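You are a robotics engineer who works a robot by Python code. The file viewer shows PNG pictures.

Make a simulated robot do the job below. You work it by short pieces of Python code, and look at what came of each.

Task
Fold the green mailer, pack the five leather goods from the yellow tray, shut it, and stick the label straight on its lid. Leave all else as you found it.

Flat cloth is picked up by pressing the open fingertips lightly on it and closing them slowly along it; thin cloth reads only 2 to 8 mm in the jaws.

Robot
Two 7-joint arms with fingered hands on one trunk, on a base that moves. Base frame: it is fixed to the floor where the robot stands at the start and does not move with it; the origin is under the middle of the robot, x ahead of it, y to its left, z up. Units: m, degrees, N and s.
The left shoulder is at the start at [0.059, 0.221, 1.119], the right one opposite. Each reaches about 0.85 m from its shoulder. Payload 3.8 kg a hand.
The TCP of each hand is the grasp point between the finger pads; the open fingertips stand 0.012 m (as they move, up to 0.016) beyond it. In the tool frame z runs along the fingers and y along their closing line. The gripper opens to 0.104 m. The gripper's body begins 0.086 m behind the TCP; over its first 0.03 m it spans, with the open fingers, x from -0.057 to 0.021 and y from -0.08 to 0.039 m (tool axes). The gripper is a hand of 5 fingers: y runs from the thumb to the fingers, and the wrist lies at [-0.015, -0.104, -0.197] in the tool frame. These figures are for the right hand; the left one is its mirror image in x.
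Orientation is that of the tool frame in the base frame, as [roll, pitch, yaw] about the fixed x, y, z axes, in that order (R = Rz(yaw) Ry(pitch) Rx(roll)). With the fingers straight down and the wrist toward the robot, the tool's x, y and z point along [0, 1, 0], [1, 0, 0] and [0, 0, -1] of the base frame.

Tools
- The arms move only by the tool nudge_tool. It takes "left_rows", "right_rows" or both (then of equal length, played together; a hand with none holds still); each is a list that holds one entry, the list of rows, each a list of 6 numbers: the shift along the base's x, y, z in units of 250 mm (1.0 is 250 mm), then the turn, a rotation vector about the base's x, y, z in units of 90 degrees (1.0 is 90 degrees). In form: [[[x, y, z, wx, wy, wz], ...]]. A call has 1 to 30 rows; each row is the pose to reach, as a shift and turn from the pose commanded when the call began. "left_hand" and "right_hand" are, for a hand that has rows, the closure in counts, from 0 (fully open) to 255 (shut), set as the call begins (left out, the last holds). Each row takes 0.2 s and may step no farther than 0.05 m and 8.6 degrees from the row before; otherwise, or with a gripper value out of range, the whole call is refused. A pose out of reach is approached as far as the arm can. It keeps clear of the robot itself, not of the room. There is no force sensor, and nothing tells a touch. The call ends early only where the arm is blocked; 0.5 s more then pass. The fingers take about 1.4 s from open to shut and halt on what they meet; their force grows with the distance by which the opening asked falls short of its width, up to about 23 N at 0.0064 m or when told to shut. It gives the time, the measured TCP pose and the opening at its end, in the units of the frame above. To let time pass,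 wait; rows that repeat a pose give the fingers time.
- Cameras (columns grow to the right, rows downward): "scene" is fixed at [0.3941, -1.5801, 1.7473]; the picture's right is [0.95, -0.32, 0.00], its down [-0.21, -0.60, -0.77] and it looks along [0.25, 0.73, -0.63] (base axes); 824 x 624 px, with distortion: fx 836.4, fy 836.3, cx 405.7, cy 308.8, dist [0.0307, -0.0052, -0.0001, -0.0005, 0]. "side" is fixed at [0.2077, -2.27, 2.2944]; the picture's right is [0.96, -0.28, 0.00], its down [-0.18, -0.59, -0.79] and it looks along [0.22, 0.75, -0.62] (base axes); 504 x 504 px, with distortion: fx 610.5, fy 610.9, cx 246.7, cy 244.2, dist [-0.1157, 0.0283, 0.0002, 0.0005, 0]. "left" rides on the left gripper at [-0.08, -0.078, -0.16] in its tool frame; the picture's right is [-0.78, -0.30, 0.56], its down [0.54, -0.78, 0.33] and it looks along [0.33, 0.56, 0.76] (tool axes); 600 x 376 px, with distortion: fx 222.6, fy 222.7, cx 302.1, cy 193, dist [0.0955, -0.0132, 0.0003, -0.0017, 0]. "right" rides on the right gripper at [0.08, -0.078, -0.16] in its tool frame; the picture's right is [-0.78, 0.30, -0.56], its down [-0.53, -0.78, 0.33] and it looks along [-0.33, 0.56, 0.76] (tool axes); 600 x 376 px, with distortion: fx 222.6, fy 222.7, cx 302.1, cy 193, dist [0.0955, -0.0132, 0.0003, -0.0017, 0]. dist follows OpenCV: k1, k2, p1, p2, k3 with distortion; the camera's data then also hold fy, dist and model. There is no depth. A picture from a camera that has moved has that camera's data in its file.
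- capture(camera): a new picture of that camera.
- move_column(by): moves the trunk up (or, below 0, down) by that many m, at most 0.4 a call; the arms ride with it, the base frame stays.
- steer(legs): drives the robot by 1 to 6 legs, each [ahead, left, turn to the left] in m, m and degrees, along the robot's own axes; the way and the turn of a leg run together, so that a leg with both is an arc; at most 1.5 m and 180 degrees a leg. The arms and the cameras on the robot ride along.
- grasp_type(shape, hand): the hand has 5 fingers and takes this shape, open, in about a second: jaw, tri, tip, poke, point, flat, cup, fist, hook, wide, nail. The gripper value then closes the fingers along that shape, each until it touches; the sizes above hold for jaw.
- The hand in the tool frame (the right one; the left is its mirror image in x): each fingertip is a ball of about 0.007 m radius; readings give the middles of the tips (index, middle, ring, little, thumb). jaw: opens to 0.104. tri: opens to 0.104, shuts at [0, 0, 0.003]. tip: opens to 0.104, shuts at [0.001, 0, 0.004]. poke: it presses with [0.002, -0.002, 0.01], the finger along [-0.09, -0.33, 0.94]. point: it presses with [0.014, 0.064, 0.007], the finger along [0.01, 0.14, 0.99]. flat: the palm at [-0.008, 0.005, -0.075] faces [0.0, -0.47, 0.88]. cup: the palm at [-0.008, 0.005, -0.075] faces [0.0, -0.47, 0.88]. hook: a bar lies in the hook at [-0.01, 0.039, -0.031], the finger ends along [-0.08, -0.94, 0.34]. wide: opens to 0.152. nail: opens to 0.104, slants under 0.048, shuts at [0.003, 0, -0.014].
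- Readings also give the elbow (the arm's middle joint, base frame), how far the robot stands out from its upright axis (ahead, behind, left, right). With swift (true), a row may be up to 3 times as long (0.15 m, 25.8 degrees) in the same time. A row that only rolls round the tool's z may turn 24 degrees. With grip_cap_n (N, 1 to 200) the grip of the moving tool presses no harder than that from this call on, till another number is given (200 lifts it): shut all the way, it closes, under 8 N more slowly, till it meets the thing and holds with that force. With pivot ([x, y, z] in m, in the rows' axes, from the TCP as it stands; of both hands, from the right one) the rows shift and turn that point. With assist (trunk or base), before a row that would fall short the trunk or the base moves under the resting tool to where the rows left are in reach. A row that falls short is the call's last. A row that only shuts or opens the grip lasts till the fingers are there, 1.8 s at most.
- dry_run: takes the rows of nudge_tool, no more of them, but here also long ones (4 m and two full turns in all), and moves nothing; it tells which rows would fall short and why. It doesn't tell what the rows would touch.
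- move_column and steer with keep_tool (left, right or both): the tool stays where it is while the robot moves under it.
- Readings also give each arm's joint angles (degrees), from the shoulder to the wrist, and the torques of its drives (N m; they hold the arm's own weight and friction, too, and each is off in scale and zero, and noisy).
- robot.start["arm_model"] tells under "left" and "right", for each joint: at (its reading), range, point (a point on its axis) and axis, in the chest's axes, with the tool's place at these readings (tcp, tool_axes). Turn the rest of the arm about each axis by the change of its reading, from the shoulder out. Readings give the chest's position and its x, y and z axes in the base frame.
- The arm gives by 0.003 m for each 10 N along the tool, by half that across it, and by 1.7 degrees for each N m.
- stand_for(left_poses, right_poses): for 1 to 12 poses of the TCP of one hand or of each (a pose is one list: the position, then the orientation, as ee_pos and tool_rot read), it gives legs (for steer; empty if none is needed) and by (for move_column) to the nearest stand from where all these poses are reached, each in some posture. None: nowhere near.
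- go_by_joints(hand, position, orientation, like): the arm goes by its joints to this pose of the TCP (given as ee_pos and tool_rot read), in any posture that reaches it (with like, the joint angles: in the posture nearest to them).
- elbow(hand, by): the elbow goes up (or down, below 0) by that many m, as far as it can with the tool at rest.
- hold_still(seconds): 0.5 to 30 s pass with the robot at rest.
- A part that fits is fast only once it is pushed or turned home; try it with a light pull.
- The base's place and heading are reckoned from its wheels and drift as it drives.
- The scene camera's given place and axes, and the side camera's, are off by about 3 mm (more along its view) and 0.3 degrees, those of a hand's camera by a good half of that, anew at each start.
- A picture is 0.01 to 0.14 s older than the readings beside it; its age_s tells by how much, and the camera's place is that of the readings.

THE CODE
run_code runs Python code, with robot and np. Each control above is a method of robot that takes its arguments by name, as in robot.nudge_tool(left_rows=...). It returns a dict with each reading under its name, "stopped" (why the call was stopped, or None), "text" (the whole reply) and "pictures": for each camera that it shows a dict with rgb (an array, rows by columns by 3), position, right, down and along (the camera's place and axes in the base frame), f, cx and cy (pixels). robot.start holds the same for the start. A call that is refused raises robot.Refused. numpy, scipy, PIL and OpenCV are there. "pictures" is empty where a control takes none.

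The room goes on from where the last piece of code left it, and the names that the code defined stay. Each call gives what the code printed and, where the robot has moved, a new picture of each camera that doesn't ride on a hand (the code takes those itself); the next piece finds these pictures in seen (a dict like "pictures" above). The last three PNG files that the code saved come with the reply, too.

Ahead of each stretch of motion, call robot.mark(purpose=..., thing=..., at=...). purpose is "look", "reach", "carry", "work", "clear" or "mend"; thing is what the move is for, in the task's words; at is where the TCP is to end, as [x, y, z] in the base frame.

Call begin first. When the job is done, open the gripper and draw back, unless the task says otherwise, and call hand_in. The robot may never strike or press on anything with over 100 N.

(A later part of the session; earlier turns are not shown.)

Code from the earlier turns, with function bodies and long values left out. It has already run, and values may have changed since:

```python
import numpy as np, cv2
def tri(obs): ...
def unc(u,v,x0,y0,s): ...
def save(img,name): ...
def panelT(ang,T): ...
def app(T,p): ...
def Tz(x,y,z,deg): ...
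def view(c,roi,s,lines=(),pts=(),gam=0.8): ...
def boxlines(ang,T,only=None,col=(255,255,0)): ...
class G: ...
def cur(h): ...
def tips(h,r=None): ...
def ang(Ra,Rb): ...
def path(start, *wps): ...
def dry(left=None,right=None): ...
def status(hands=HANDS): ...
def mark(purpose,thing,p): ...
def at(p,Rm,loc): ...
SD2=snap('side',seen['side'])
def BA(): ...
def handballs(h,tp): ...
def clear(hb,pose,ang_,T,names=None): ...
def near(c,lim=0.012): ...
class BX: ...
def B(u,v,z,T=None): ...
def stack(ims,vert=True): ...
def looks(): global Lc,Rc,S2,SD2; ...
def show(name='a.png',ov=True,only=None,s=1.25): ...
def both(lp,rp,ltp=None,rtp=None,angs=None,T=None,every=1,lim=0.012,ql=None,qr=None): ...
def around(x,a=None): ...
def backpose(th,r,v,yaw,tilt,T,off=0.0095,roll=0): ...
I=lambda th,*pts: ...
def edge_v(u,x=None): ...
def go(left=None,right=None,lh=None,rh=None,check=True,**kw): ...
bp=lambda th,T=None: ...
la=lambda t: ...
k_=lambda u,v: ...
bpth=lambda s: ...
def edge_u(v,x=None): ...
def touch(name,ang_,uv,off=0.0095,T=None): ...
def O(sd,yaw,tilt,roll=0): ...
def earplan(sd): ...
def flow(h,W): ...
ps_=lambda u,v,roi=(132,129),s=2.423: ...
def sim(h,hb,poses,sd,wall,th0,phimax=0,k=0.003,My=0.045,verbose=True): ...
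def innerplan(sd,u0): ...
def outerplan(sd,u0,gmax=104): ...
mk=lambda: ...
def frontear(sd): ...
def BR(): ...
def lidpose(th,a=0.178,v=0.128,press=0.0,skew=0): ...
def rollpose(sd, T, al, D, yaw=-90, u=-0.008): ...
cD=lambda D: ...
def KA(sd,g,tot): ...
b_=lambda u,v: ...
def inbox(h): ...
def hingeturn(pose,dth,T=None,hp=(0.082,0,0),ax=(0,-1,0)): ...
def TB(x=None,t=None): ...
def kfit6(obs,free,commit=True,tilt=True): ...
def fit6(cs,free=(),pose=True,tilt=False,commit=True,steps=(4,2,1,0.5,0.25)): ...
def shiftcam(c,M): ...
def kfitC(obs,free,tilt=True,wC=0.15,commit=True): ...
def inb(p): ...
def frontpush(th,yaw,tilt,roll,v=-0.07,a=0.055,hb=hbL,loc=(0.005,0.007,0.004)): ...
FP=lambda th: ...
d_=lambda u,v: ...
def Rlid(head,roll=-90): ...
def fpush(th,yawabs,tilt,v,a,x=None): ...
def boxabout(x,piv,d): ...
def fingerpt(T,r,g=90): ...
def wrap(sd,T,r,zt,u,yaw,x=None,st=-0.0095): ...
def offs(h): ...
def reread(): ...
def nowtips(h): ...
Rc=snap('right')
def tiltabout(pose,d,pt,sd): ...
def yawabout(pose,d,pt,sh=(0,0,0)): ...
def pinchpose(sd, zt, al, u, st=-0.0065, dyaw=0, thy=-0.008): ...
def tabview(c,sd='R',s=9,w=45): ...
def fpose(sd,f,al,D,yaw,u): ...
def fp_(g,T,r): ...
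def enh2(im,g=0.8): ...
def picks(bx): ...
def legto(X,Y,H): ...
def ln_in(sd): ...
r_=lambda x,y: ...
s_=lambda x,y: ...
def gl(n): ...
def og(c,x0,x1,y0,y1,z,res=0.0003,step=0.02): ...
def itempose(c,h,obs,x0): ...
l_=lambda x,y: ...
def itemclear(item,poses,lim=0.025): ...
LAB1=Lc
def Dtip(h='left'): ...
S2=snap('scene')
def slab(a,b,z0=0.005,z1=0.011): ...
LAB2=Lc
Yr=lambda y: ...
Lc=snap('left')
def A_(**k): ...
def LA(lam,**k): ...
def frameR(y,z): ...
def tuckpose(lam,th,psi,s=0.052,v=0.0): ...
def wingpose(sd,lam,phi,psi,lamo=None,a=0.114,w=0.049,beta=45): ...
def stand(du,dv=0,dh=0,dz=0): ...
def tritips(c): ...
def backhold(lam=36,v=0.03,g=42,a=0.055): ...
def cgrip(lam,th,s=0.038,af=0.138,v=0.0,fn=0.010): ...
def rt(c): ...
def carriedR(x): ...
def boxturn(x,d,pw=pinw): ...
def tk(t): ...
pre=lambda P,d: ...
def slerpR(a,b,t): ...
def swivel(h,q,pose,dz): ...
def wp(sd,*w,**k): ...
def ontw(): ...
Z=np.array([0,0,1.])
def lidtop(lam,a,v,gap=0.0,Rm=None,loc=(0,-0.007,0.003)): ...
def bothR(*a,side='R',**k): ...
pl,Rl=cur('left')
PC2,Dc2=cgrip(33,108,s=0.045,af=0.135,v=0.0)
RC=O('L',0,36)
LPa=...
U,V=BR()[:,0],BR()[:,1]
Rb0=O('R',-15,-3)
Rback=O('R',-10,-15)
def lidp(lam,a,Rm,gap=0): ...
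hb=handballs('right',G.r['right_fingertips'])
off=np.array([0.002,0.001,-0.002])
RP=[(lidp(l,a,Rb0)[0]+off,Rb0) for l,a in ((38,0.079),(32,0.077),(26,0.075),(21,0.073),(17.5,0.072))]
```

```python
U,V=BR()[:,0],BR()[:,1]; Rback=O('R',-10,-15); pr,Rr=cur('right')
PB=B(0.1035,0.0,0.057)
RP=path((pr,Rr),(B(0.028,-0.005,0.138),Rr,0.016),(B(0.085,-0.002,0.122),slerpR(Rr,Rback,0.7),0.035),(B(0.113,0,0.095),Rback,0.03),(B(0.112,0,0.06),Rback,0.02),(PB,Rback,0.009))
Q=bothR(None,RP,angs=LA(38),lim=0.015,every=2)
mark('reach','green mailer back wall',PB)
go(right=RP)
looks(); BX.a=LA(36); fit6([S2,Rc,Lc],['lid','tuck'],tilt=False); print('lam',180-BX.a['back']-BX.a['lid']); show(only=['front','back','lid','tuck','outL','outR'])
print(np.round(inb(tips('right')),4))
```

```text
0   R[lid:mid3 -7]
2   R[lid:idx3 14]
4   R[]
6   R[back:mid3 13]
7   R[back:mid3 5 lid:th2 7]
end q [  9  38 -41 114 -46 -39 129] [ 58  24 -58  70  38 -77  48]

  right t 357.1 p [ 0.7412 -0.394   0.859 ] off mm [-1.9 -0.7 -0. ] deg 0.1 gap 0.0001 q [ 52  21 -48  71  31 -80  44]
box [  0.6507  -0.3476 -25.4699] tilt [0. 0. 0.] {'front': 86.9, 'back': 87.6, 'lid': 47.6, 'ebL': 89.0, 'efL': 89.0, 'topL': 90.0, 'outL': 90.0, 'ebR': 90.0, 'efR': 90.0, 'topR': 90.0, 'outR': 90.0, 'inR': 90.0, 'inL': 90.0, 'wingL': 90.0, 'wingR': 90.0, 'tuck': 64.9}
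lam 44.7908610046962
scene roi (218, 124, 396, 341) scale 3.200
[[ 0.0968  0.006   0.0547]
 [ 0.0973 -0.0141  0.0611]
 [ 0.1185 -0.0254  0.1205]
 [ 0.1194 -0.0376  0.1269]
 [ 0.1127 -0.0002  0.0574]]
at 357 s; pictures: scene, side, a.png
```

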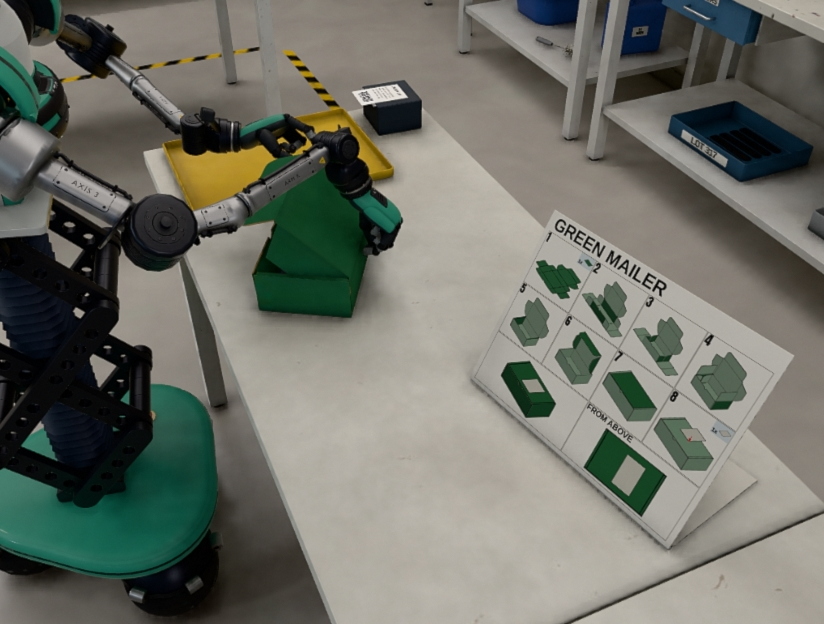

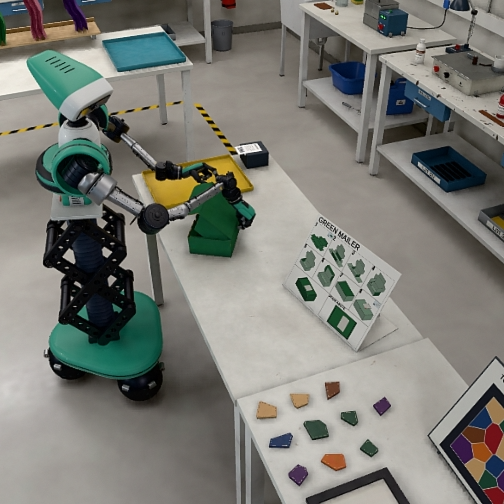

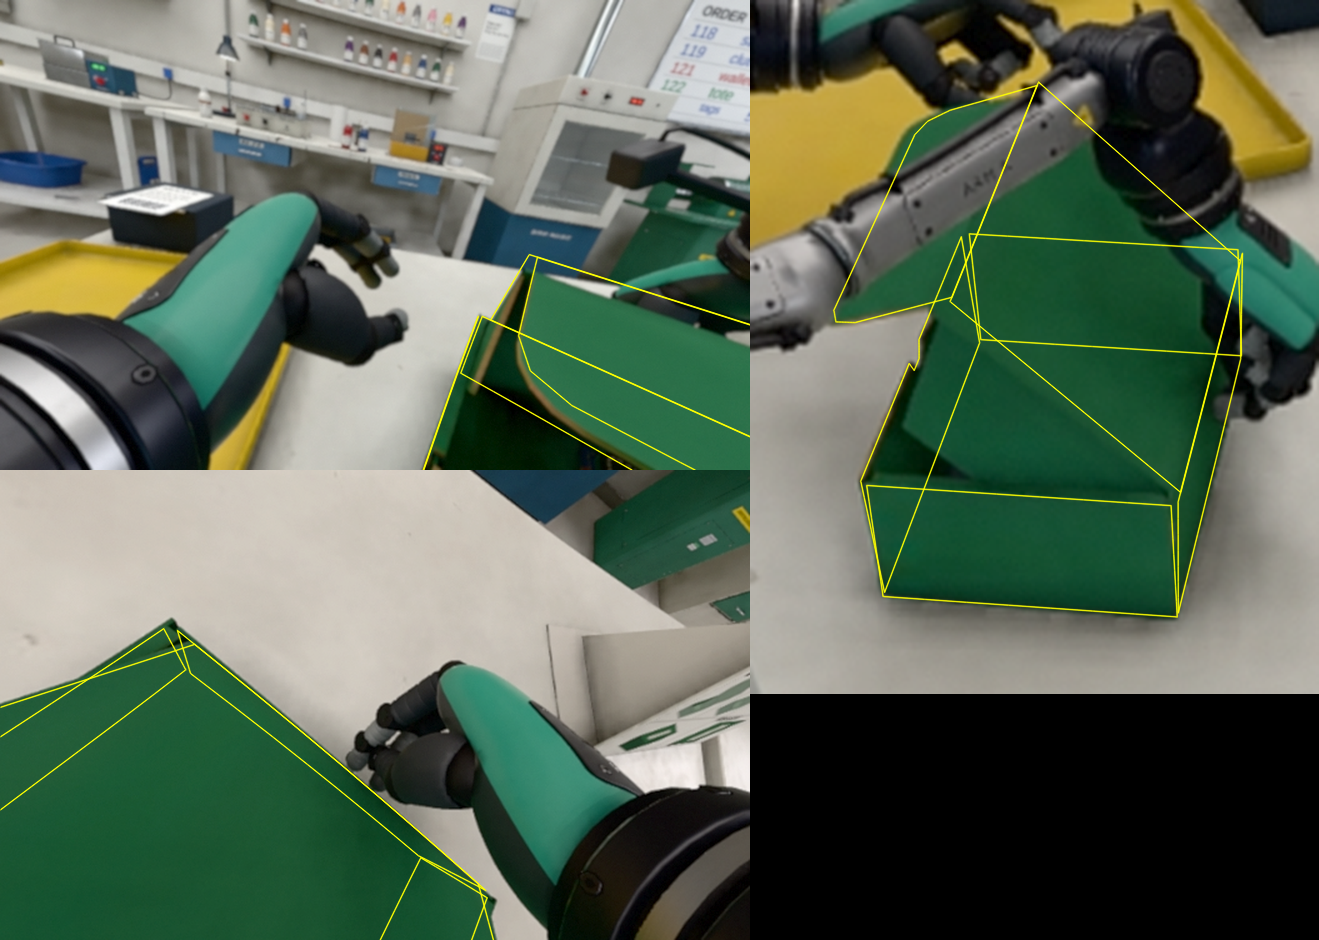

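```python
BX.a=LA(39,tuck=57); fit6([Lc],['lid','tuck'],pose=False,steps=(1,0.5,0.25)); fit6([S2,Rc,Lc],['lid','tuck','back'],steps=(1,0.5,0.25)); print('lam',180-BX.a['back']-BX.a['lid'])
ln=boxlines(BX.a,TB(),['front','back','lid','tuck','outL','outR'])
save(stack([view(Lc,(320,170,600,376),3.4,ln,gam=0.6),view(S2,(235,140,410,325),4,ln,tips('right'),gam=0.6)],False),'a.png')
```

```text
box [  0.6507  -0.3476 -25.4699] tilt [0. 0. 0.] {'front': 86.9, 'back': 87.6, 'lid': 51.4, 'ebL': 89.0, 'efL': 89.0, 'topL': 90.0, 'outL': 90.0, 'ebR': 90.0, 'efR': 90.0, 'topR': 90.0, 'outR': 90.0, 'inR': 90.0, 'inL': 90.0, 'wingL': 90.0, 'wingR': 90.0, 'tuck': 65.0}
box [  0.6516  -0.3474 -25.2956] tilt [0. 0. 0.] {'front': 86.9, 'back': 87.4, 'lid': 51.8, 'ebL': 89.0, 'efL': 89.0, 'topL': 90.0, 'outL': 90.0, 'ebR': 90.0, 'efR': 90.0, 'topR': 90.0, 'outR': 90.0, 'inR': 90.0, 'inL': 90.0, 'wingL': 90.0, 'wingR': 90.0, 'tuck': 51.7}
lam 40.85578866127803
at 357 s; pictures: a.png
```

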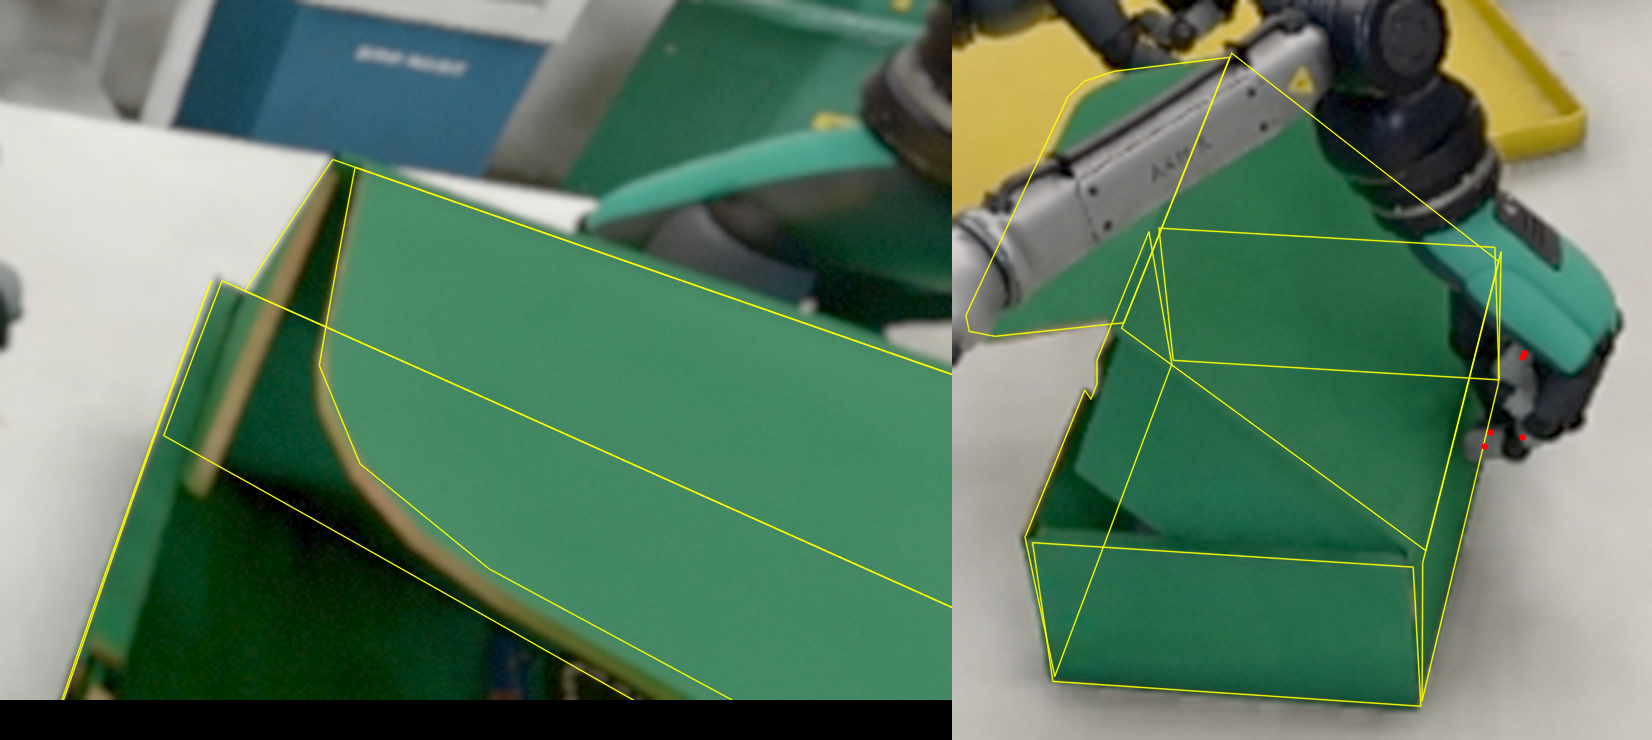

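```python
BX.a=LA(40.5,tuck=57); U,V=BR()[:,0],BR()[:,1]; Dc=0.061; OFL=np.array([0.0018,0.0007,-0.0012])
def cg(lam,th,tilt=None,s=0.045,gap=0.0,v=0.0):
    t=app(panelT(LA(lam,tuck=th),TB())['tuck'],[0.319+s,v,-0.0105-gap]); p_,R_=at(t,O('L',0,lam+3 if tilt is None else tilt),(0,-Dc/2,0.003)); return p_+OFL,R_
pl,Rl=cur('left'); P0=cg(40.5,57,45,gap=0.012)
LP=path((pl,Rl),(B(-0.048,0.172,0.195),slerpR(Rl,P0[1],0.5),0.035,8.2),(B(-0.052,0.11,0.222),slerpR(Rl,P0[1],0.85),0.035,8.2),(P0[0]+0.03*V+0.004*Z,P0[1],0.035),(*P0,0.025))
FOLD=[cg(40.5,th,45-1.5*k/6) for k,th in enumerate((60,70,80,89,98,106,113))]
print(len(LP)); Q=both(LP+FOLD,None,ltp=tritips(142),angs=[BX.a]*len(LP)+[LA(40.5,tuck=t) for t in (60,70,80,89,98,106,113)],lim=0.022); r=dry(left=LP+FOLD)
```

```text
9
0   L[] R[back:idx3 4 lid:th2 8]
1   L[] R[back:idx3 4 lid:th2 8]
2   L[] R[back:idx3 4 lid:th2 8]
3   L[] R[back:idx3 4 lid:th2 8]
4   L[tuck:th3 12] R[back:idx3 4 lid:th2 8]
5   L[tuck:th3 16] R[back:idx3 4 lid:th2 8]
6   L[tuck:th3 15] R[back:idx3 4 lid:th2 8]
7   L[tuck:th3 14] R[back:idx3 4 lid:th2 8]
8 hh 50 idx3/wrist  L[tuck:th3 11] R[back:idx3 4 lid:th2 8]
9   L[tuck:th3 -1] R[back:idx3 4 lid:th2 8]
10 hh 50 mid1/wrist  L[tuck:th3 -1 lid:idx3 20] R[back:idx3 4 lid:th2 8]
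11 hh 49 mid1/wrist  L[tuck:th3 -1 lid:idx3 12] R[back:idx3 4 lid:th2 8]
12 hh 47 mid1/wrist  L[tuck:th3 -2 lid:idx3 7] R[back:idx3 4 lid:th2 8]
13 hh 45 mid1/wrist  L[tuck:th3 -2 lid:idx3 6] R[back:idx3 4 lid:th2 8]
14 hh 42 mid1/wrist  L[tuck:th3 -2 lid:idx3 6] R[back:idx3 4 lid:th2 8]
15 hh 40 mid1/wrist  L[tuck:th3 -2 lid:idx3 6] R[back:idx3 4 lid:th2 8]
end q [ 34  24 -71 116 -35 -60  71] [ 59  25 -61  70  40 -76  50]
dry: every row is in reach
left fingertips at the last pose, as now bent (base frame): [[0.632, -0.345, 0.975], [0.639, -0.33, 0.975], [0.594, -0.29, 1.001], [0.593, -0.278, 1.006], [0.611, -0.326, 0.952]]
at 357 s; pictures: scene, side
```

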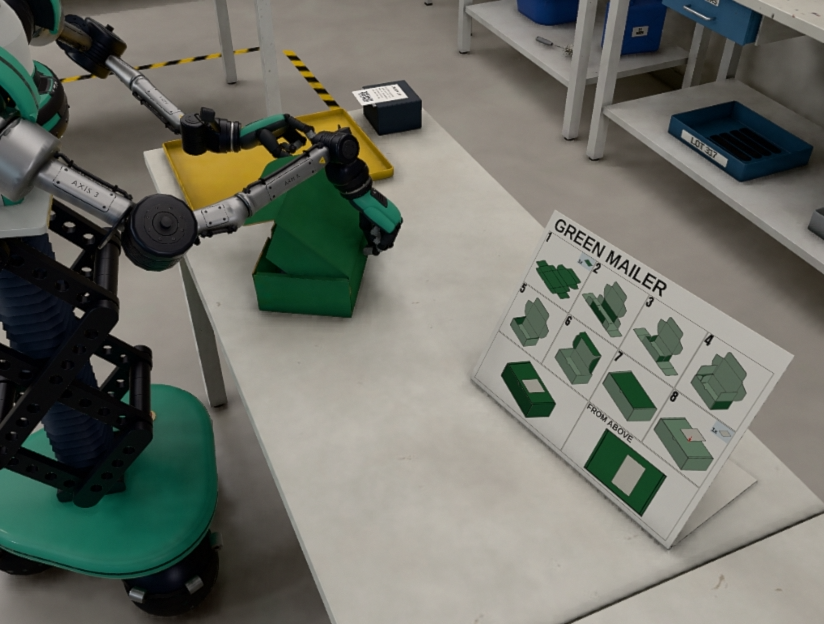

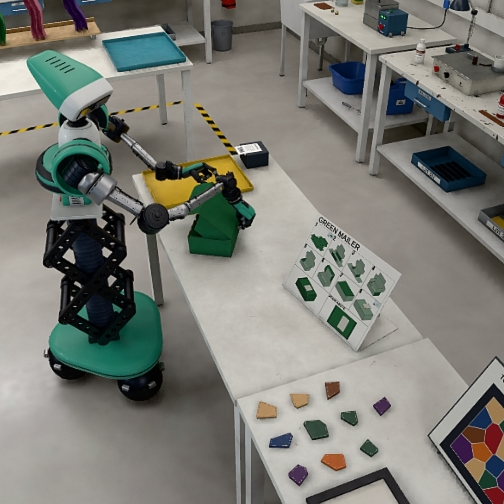

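```python
FOLD=[cg(40.5,th,45-4*k/6) for k,th in enumerate((60,70,80,89,98,106,113))]
pr,Rr=cur('right')
mark('work','green mailer tuck flap',FOLD[-1][0])
go(left=LP+FOLD,right=[(pr-0.004*U,Rr)],lh=142); print(G.r['left_fingertips'],Dtip(),Dtip('right'))
looks(); BX.a=LA(40,tuck=107); fit6([S2,Rc,Lc],['lid','tuck'],steps=(2,1,0.5,0.25)); print('lam',180-BX.a['back']-BX.a['lid']); show(only=['front','back','lid','tuck','outL','outR'])
Ts=panelT(BX.a,TB()); print('thumb on tuck',np.round(app(np.linalg.inv(Ts['tuck']),tips('left')[4])-[0.319,0,0],4),'fingers on lid',np.round(app(np.linalg.inv(Ts['lid']),tips('left')[:2])-[0.159,0,0],4))
```

```text
left t 360.8 p [ 0.6158 -0.3315  0.9667] off mm [-2.7 -1.3  2.6] deg 0.5 gap 0.0484 q [ 50  27 -85 117 -26 -69  81]
  right t 360.8 p [ 0.7375 -0.3927  0.8591] off mm [-2.  -1.2  0.1] deg 0.1 gap 0.0001 q [ 53  22 -50  72  32 -80  46]
[[-0.009, 0.0296, 0.0042], [0.0092, 0.0299, 0.0038], [0.0256, -0.0065, -0.0551], [0.0364, -0.0079, -0.0618], [0.0003, -0.0331, 0.0034]] [0.0627 0.063  0.0266] [-0.0133 -0.024  -0.017 ]
box [  0.6482  -0.3454 -25.3631] tilt [0. 0. 0.] {'front': 86.9, 'back': 87.4, 'lid': 56.2, 'ebL': 89.0, 'efL': 89.0, 'topL': 90.0, 'outL': 90.0, 'ebR': 90.0, 'efR': 90.0, 'topR': 90.0, 'outR': 90.0, 'inR': 90.0, 'inL': 90.0, 'wingL': 90.0, 'wingR': 90.0, 'tuck': 117.6}
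lam 36.4077380175518
scene roi (225, 132, 394, 340) scale 3.200
thumb on tuck [ 0.0332 -0.0012 -0.01  ] fingers on lid [[ 0.1386 -0.0101 -0.0269]
 [ 0.1389  0.0081 -0.0272]]
at 361 s; pictures: scene, side, a.png
```

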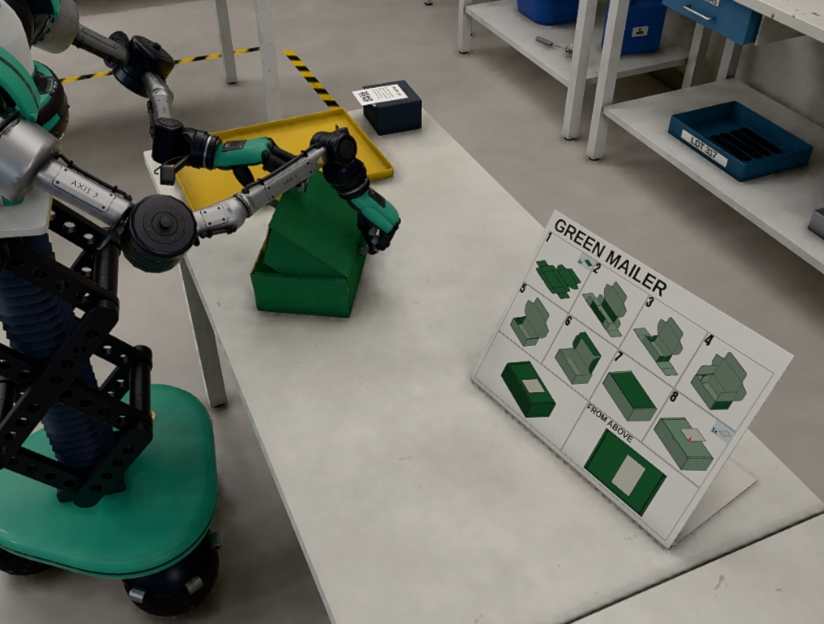

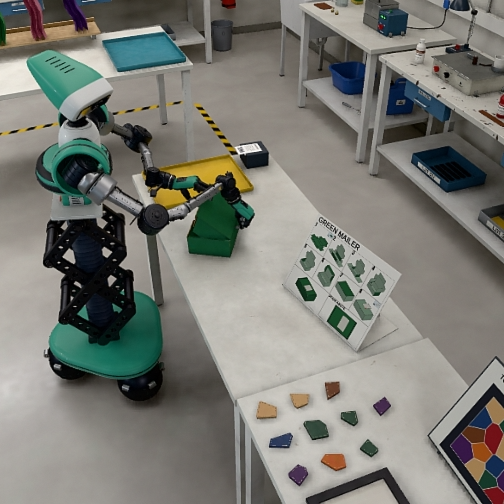

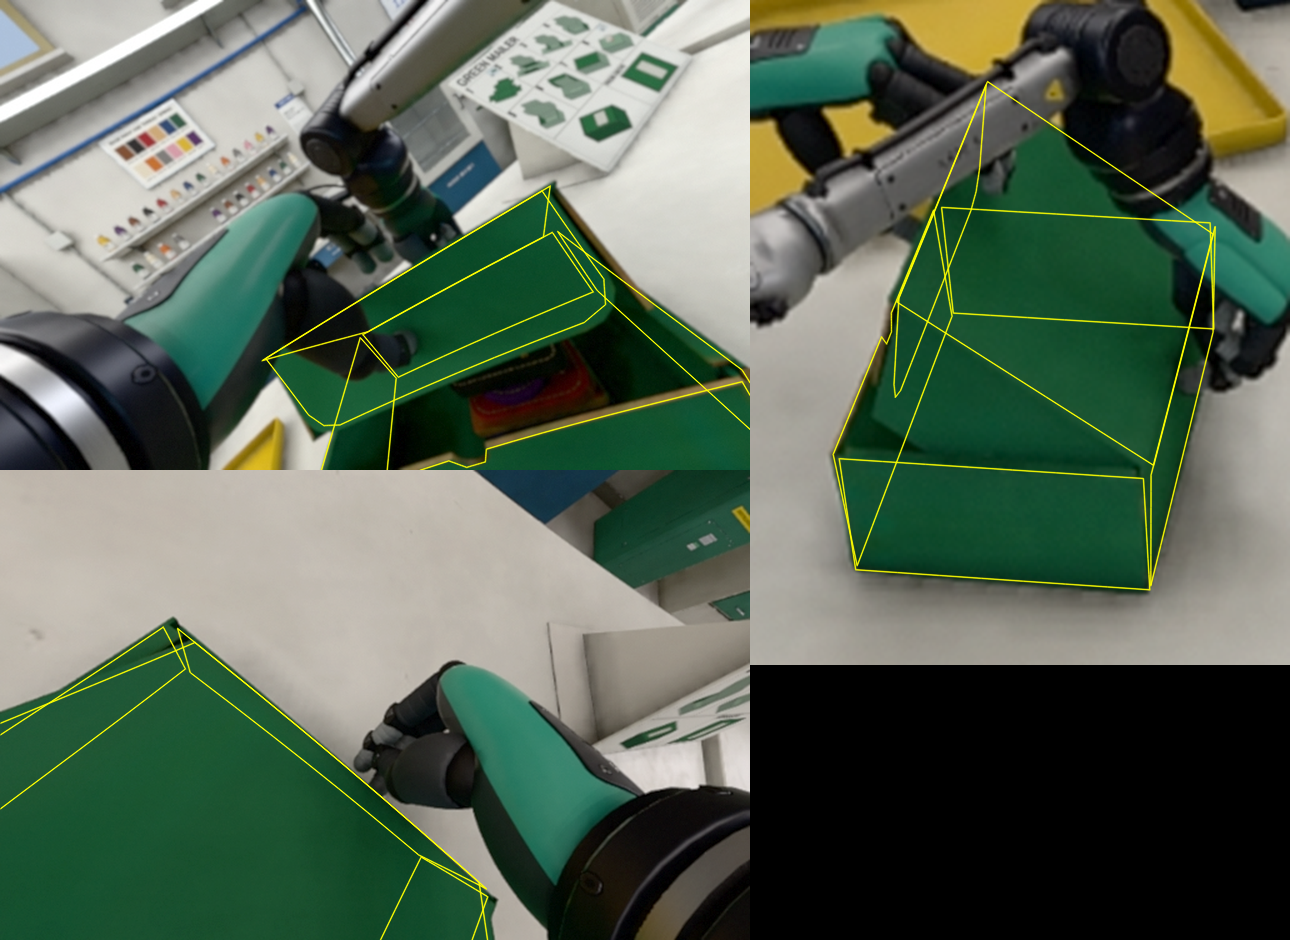

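```python
from scipy.optimize import brentq
Dc=0.0628; U,V=BR()[:,0],BR()[:,1]
def cg2(lam,th,s=0.035,fn=0.0095):
    Ts=panelT(LA(lam,tuck=th),TB()); t=app(Ts['tuck'],[0.319+s,0,-0.010]); Ti=np.linalg.inv(Ts['lid'])
    tl=brentq(lambda x:app(Ti,t+O('L',0,x)[:,1]*Dc)[2]+fn,-30,70); p_,R_=at(t,O('L',0,tl),(0,-0.0331,0.0034)); return (p_+OFL,R_),tl,app(Ti,t+O('L',0,tl)[:,1]*Dc)[0]-0.159
W=[cg2(36,116,0.034,0.018),cg2(35,115,0.034,0.0105),cg2(31,113),cg2(27,111),cg2(23,108),cg2(19,105)]
print([(round(w[1],1),round(w[2],3)) for w in W])
LP=path(cur('left'),*[(*w[0],0.012,8.0) for w in W])
Q=both(LP,None,angs=LA(19,tuck=105),lim=0.006,every=20)
mark('work','green mailer lid',LP[-1][0])
go(left=LP); status(['right']); print(Dtip())
looks(); BX.a=LA(20,tuck=105); fit6([S2,Rc,Lc],['lid'],steps=(2,1,0.5,0.25)); print('lam',180-BX.a['back']-BX.a['lid']); show(only=['front','back','lid','outL','outR'])
Ts=panelT(BX.a,TB()); print('thumb on tuck',np.round(app(np.linalg.inv(Ts['tuck']),tips('left')[4])-[0.319,0,0],4),'fingers on lid',np.round(app(np.linalg.inv(Ts['lid']),tips('left')[:2])-[0.159,0,0],4))
```

```text
[(21.5, np.float64(0.12)), (11.5, np.float64(0.111)), (15.6, np.float64(0.112)), (19.8, np.float64(0.114)), (23.9, np.float64(0.116)), (28.0, np.float64(0.118))]
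0 hh 31 mid1/wrist  L[lid:th3 1 tuck:th3 4] R[back:mid3 -0]
6   L[tuck:th3 -2 lid:idx3 -1] R[back:mid3 -0]
end q [ 46  26 -80 115 -15 -68  73] [ 56  24 -56  72  36 -78  48]
  left t 362.8 p [ 0.6038 -0.3237  0.9166] off mm [-0.5 -0.6  2.5] deg 0.3 gap 0.0476 q [ 51  26 -85 115 -12 -70  77]
  right t 362.8 p [ 0.7376 -0.3928  0.8592] off mm [-1.9 -1.3  0.2] deg 0.1 gap 0.0001 q [ 53  22 -50  72  32 -80  46]
[0.0629 0.0621 0.0245]
box [  0.6483  -0.345  -25.6428] tilt [0. 0. 0.] {'front': 86.9, 'back': 87.4, 'lid': 72.2, 'ebL': 89.0, 'efL': 89.0, 'topL': 90.0, 'outL': 90.0, 'ebR': 90.0, 'efR': 90.0, 'topR': 90.0, 'outR': 90.0, 'inR': 90.0, 'inL': 90.0, 'wingL': 90.0, 'wingR': 90.0, 'tuck': 105.0}
lam 20.4570618948554
scene roi (225, 149, 395, 340) scale 3.200
thumb on tuck [ 0.0366 -0.     -0.0081] fingers on lid [[ 0.1155 -0.0087 -0.0087]
 [ 0.1164  0.009  -0.0083]]
at 363 s; pictures: scene, side, a.png
```

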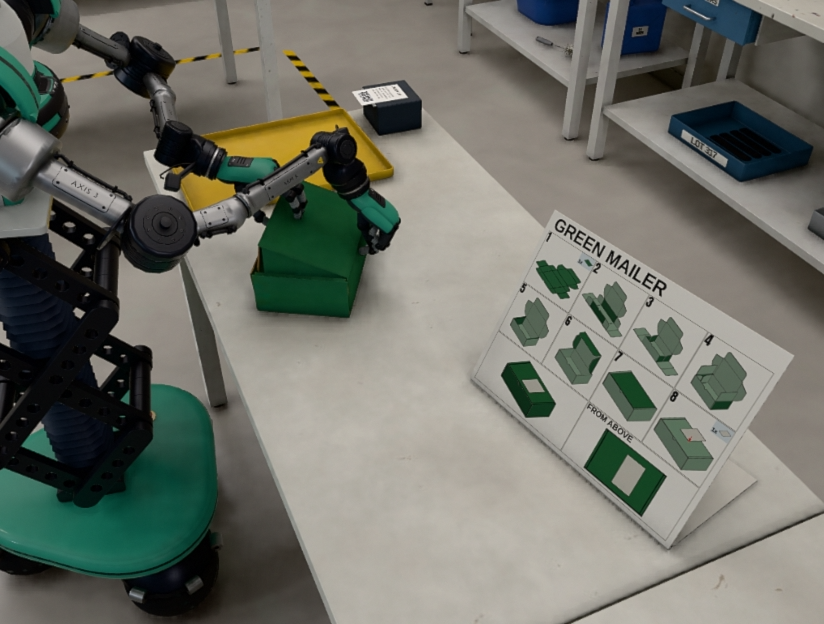

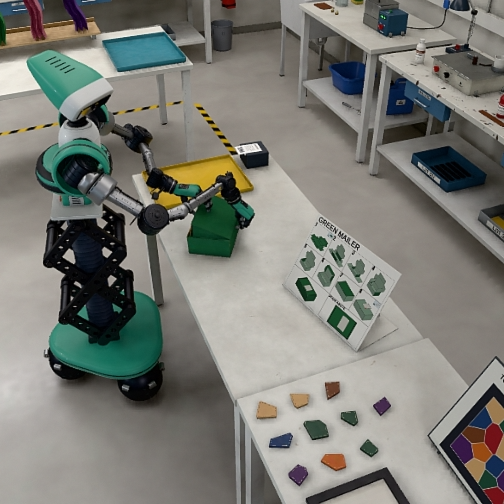

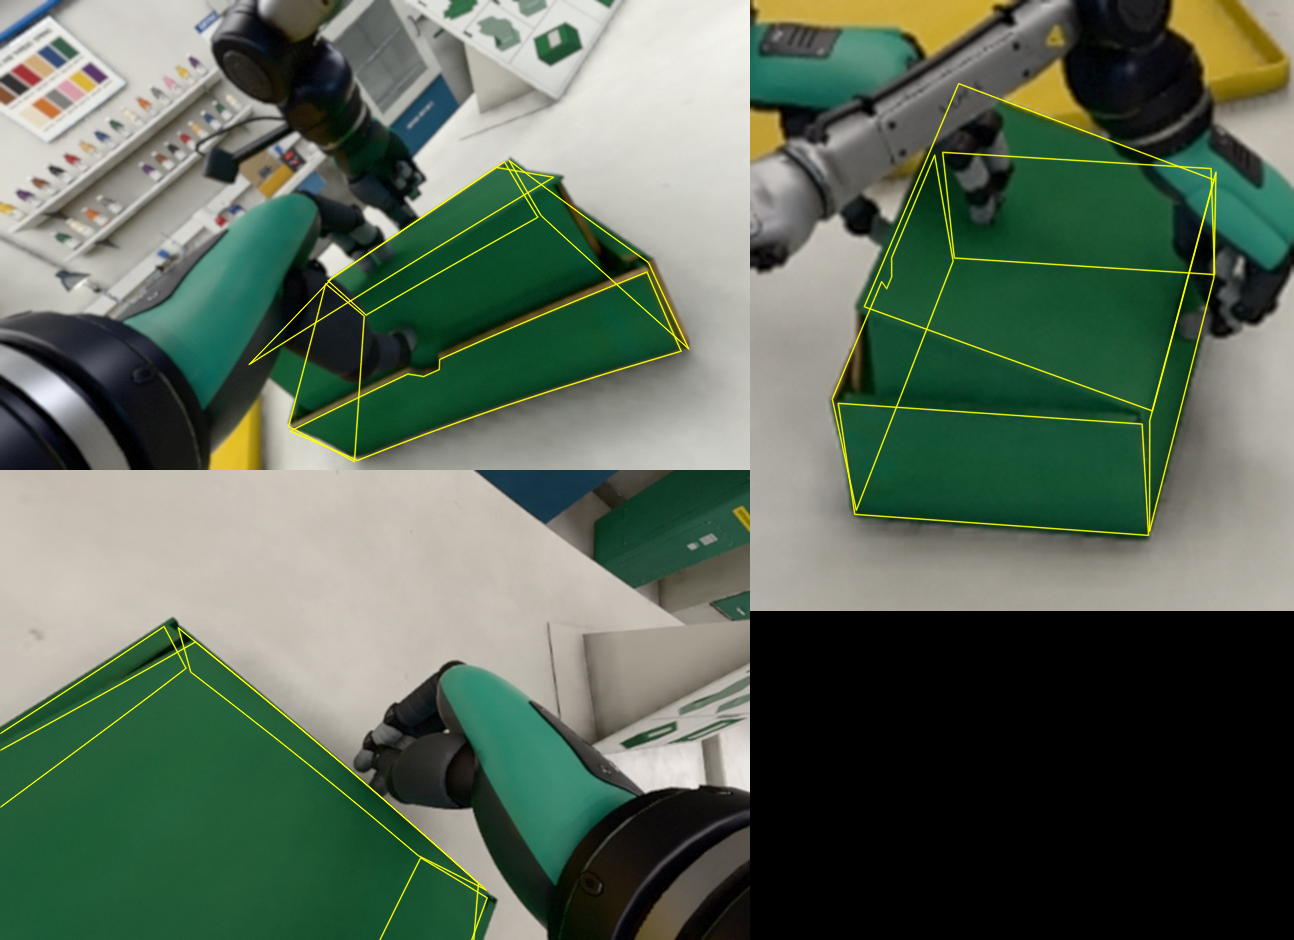

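```python
def lidpress(lam,tilt,a=0.118,v=0.0):
    p_,R_=at(app(panelT(LA(lam),TB())['lid'],[0.159+a,v,-0.0088]),O('L',0,tilt),(0,0.0298,0.004)); return p_+OFL,R_
W=[(18.5,21,0.117),(16.5,14,0.118),(14,7,0.119),(11,1,0.120),(7.5,-4,0.121),(4,-7,0.122),(1,-9,0.122),(-1.5,-9,0.122),(-3,-9,0.122)]
LP=[lidpress(*w) for w in W]
Q=both(LP,None,angs=[LA(max(w[0]+1,-0.5),tuck=min(100,88+w[0]*0.7)) for w in W],lim=0.01,every=2)
mark('work','green mailer lid',LP[-1][0])
go(left=LP); status(['right']); print(Dtip(),G.r['left_joint torques'])
looks(); BX.a=LA(0,tuck=88); fit6([S2,Rc,Lc],['back','front'],steps=(1,0.5,0.25)); show(only=['front','back','lid','outL','outR'],ov=False)
print(np.round(inb(tips('left')),4))
```

```text
0   L[lid:mid3 -3 tuck:th3 -2] R[back:mid3 0 lid:mid3 10]
2   L[lid:idx3 -3 tuck:th3 7] R[back:mid3 0 lid:mid3 10]
4   L[lid:idx3 -4] R[back:mid3 0 lid:mid3 10]
6 hh 50 cam/fore  L[lid:idx3 -4] R[back:mid3 0 lid:mid3 10]
8   L[lid:idx3 -7 front:th3 9] R[back:mid3 0 lid:mid3 10]
end q [ 61  18 -78 100  36 -81  58] [ 57  24 -57  72  38 -78  49]
  left t 364.9 p [ 0.5888 -0.3187  0.8935] off mm [-2.2 -2.7  4.8] deg 0.4 gap 0.0458 q [ 58  17 -75 100  34 -82  56]
  right t 364.9 p [ 0.7379 -0.3928  0.8584] off mm [-1.6 -1.3 -0.6] deg 0.1 gap 0.0001 q [ 53  22 -50  72  32 -80  46]
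[0.0616 0.0611 0.0249] [5.35, 0.1, 2.32, 1.85, 0.3, -0.07, 0.1]
box [  0.6478  -0.3466 -25.9439] tilt [0. 0. 0.] {'front': 88.9, 'back': 88.7, 'lid': 92.6, 'ebL': 89.0, 'efL': 89.0, 'topL': 90.0, 'outL': 90.0, 'ebR': 90.0, 'efR': 90.0, 'topR': 90.0, 'outR': 90.0, 'inR': 90.0, 'inL': 90.0, 'wingL': 90.0, 'wingR': 90.0, 'tuck': 88.0}
scene roi (226, 171, 395, 341) scale 3.200
[[-0.0362 -0.0093  0.0828]
 [-0.0369  0.0083  0.0826]
 [-0.0636  0.0245  0.1469]
 [-0.0638  0.0361  0.1536]
 [-0.097  -0.0006  0.0933]]
at 365 s; pictures: scene, side, a.png
```

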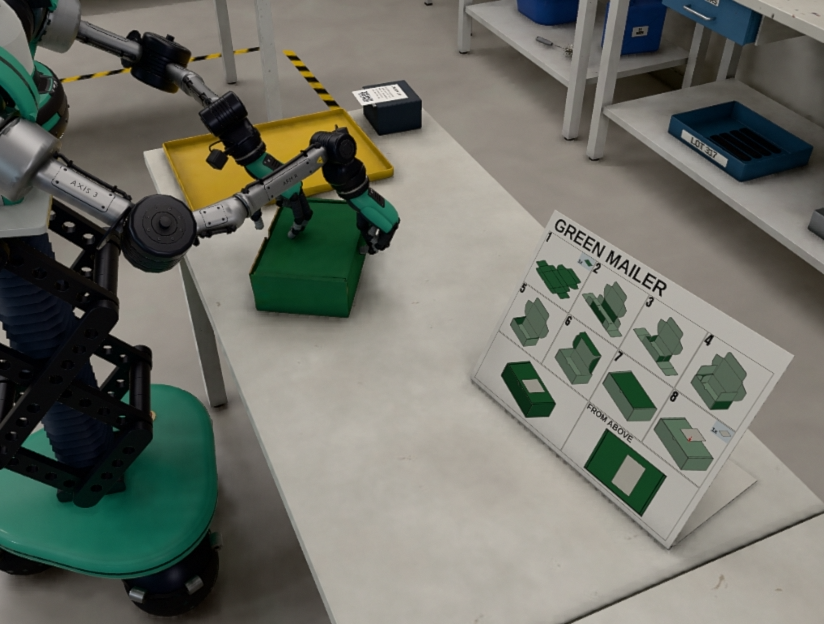

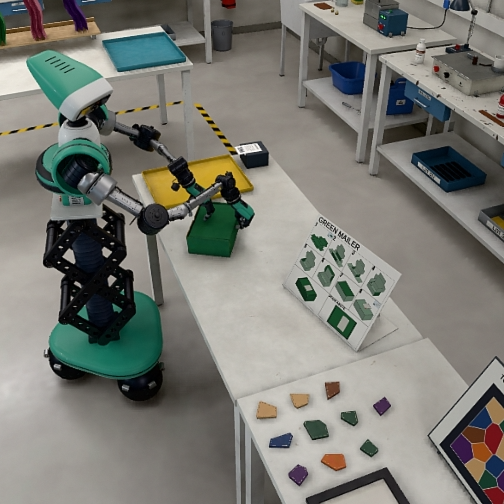

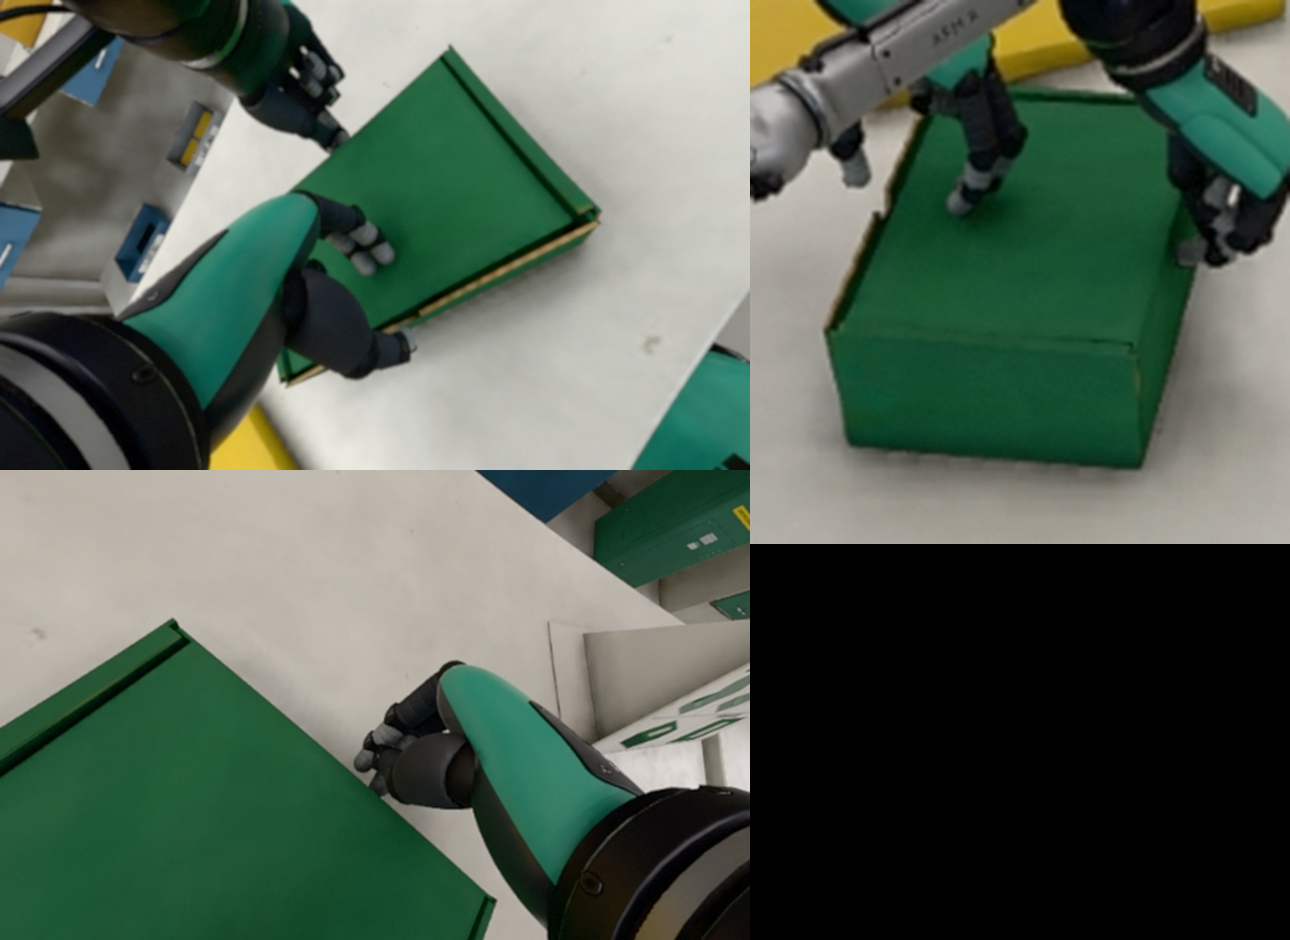

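```python
Msh=Tz(0,-0.003,0,0); LA1=shiftcam(LAB1,Msh); LA2=shiftcam(LAB2,Msh)
save(stack([view(LA2,(320,0,600,230),4,gam=1.3),view(LA1,(165,60,285,180),7.5,gam=1.3)],False),'a.png')
save(stack([view(S2,(345,72,430,140),11,gam=1.2),view(SD2,(232,134,276,172),18,gam=1.2)],False),'b.png')
```

```text
at 365 s; pictures: b.png
```

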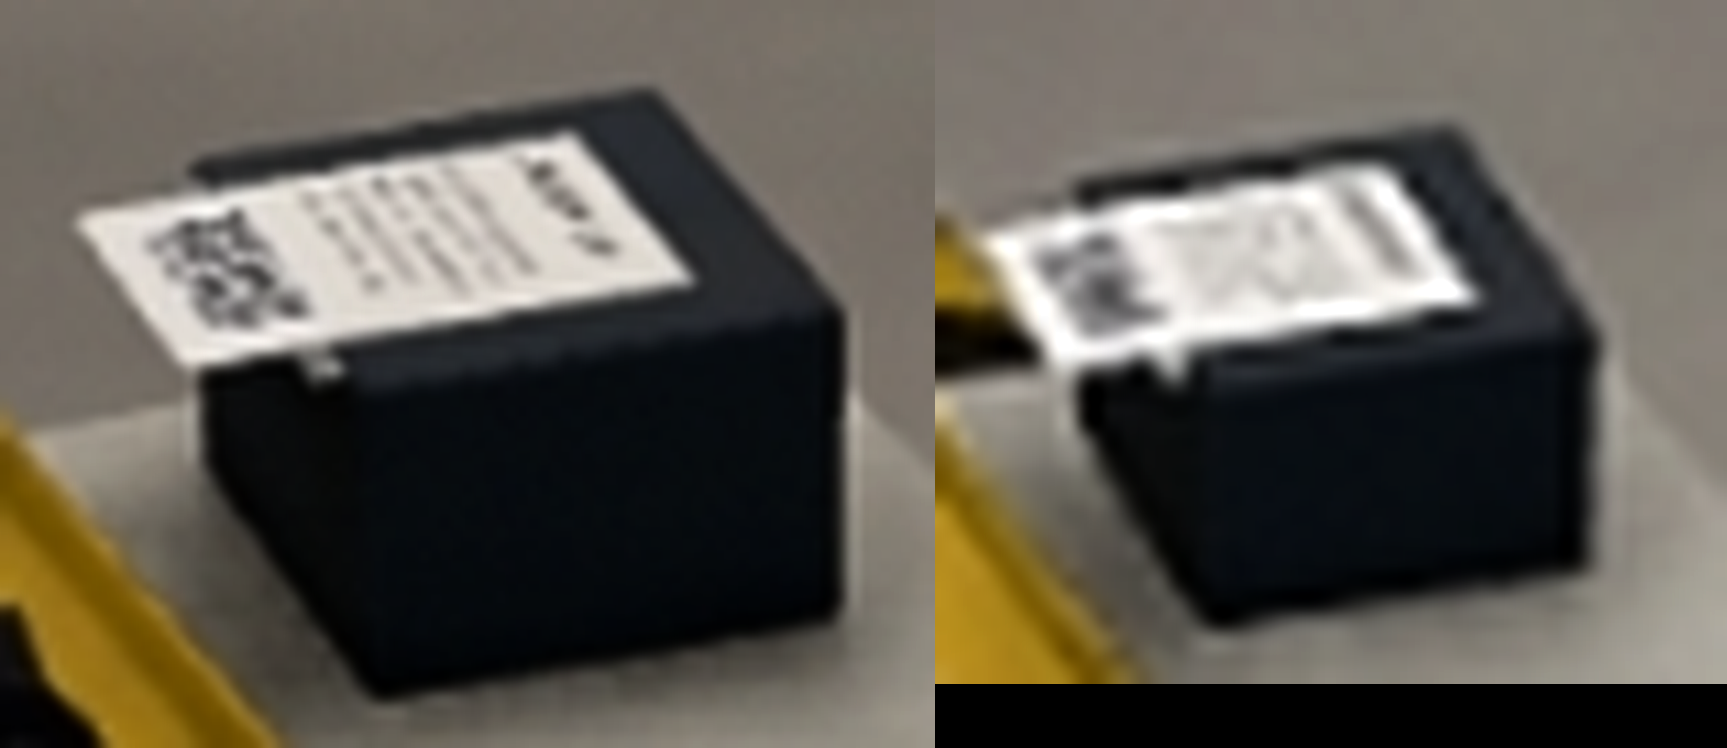

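```python
im=stack([view(LA2,(320,0,600,230),4,gam=1.3),view(LA1,(165,60,285,180),6,gam=1.3)],False); print(im.shape); save(im,'c.png')
```

```text
(920, 1840, 3)
at 365 s; pictures: c.png
```

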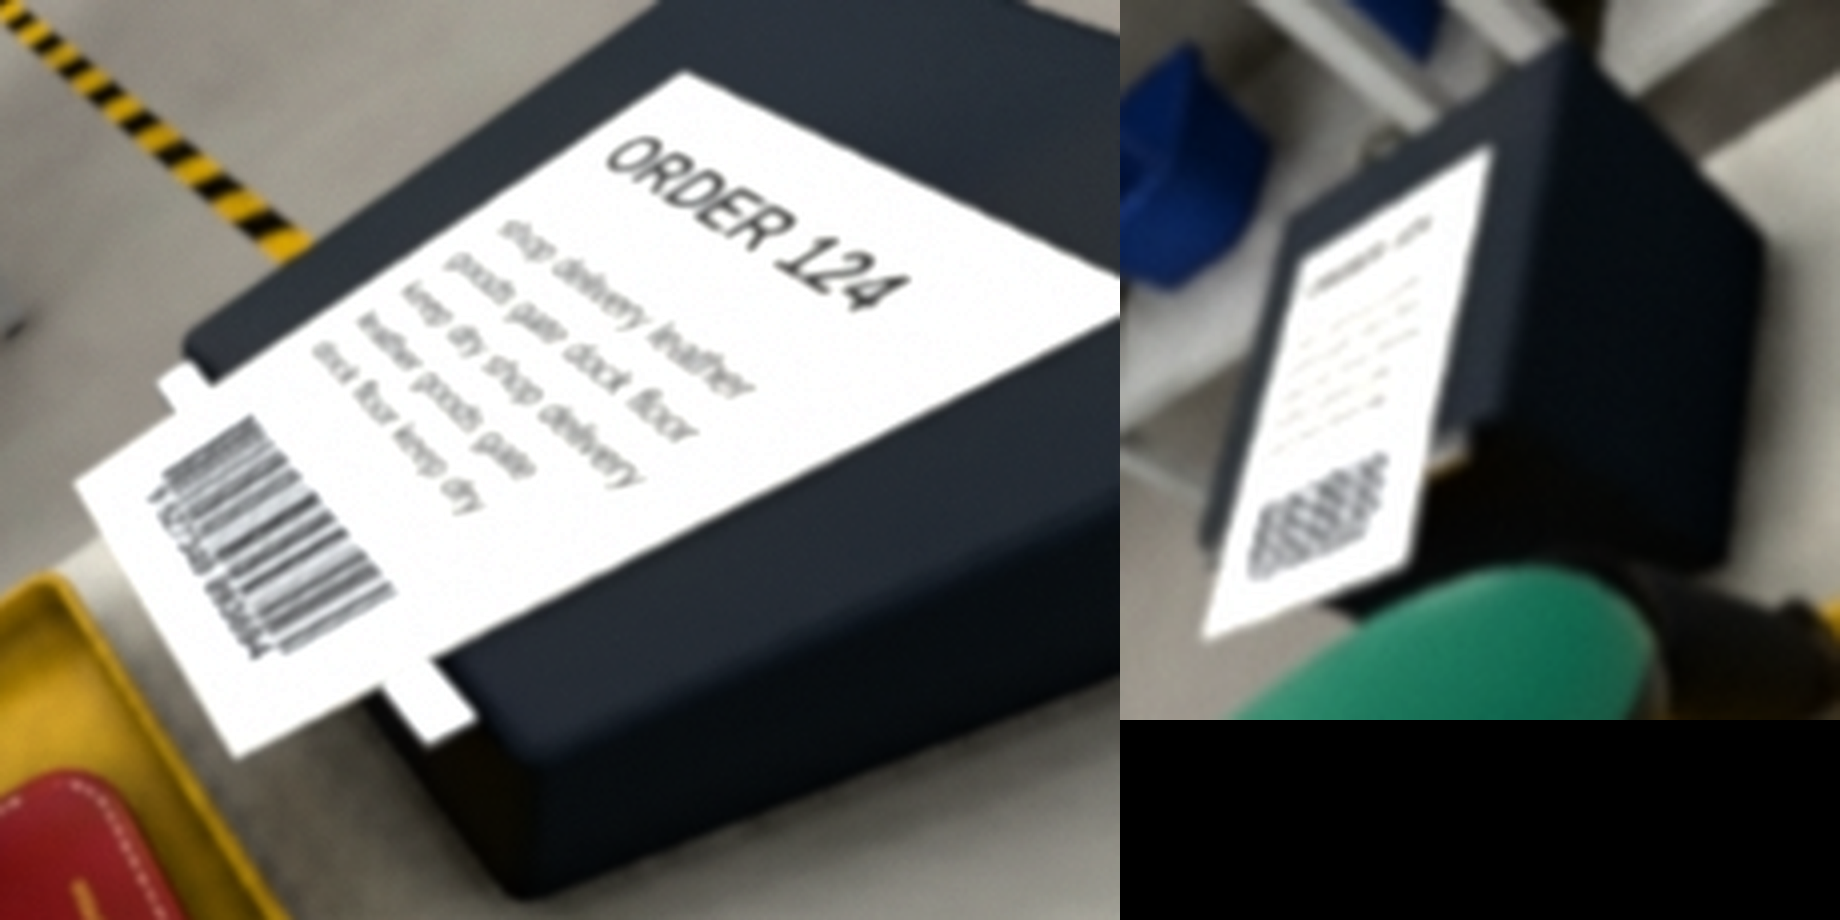

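```python
a2=lambda x,y:np.array(unc(x,y,320,0,4)); a1=lambda x,y:np.array(unc(x-1120,y,165,60,6)); sc=lambda x,y:np.array(unc(x,y,345,72,11))
K={'FL':[(LA2,a2(685,70)),(LA1,a1(1303,260)),(S2,sc(577,131))],'NL':[(LA2,a2(73,483)),(LA1,a1(1203,641)),(S2,sc(76,218))],'NR':[(LA2,a2(237,762)),(LA1,a1(1410,562)),(S2,sc(189,371))],'FR':[(LA1,a1(1494,144)),(S2,sc(696,281)),(LA2,a2(1168,297))],
'lipR':[(LA2,a2(428,747)),(LA1,a1(1452,462)),(S2,sc(318,381))],'dispNR':[(LA2,a2(540,765)),(S2,sc(362,392))],'dispNRb':[(LA2,a2(525,900)),(S2,sc(378,698)),(LA1,a1(1728,570))]}
LP3={}
for k,o in K.items():
    p,res=tri(o); LP3[k]=p; print(k,np.round(p,4),[x.tolist() for x in res])
C4=np.array([LP3[k] for k in ('NL','NR','FR','FL')]); print('len',np.linalg.norm(LP3['FL']-LP3['NL']),np.linalg.norm(LP3['FR']-LP3['NR']),'w',np.linalg.norm(LP3['NL']-LP3['NR']),np.linalg.norm(LP3['FL']-LP3['FR']))
d=(LP3['FL']+LP3['FR']-LP3['NL']-LP3['NR']); print('yaw',np.degrees(np.arctan2(d[1],d[0])),'pitch',np.degrees(np.arcsin(d[2]/np.linalg.norm(d))))
# the card, straightened
src=np.float32([(556,210),(795,356),(670,548),(472,379)]); Hm=cv2.getPerspectiveTransform(src,np.float32([(0,0),(1400,0),(1400,1130),(0,1130)]))
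save(cv2.warpPerspective(S2['rgb'],Hm,(1400,1130),flags=cv2.INTER_CUBIC),'d.png')
```

```text
FL [1.0002 0.2189 0.8747] [[-2.3, 0.8], [0.3, -0.6], [0.0, -0.0]]
NL [0.885  0.2178 0.8727] [[-0.9, -0.4], [0.7, -0.4], [-0.1, 0.0]]
NR [0.887  0.1391 0.8727] [[-1.3, -0.2], [0.2, -0.5], [0.1, 0.2]]
FR [1.0007 0.1398 0.8754] [[-0.2, -0.7], [0.3, -0.1], [-5.9, 3.0]]
lipR [0.9111 0.1288 0.8723] [[-4.5, -1.1], [2.1, -1.6], [-0.4, -0.3]]
dispNR [0.9203 0.1175 0.8733] [[-4.7, 1.3], [1.0, -0.2]]
dispNRb [0.9211 0.1201 0.7997] [[-4.1, -0.2], [0.1, 0.4], [0.2, -1.6]]
len 0.11524015775119545 0.11380651937629295 w 0.07876646135736971 0.07914422374207723
yaw 0.4573941528497477 pitch 1.1891845320030205
at 365 s; pictures: d.png
```

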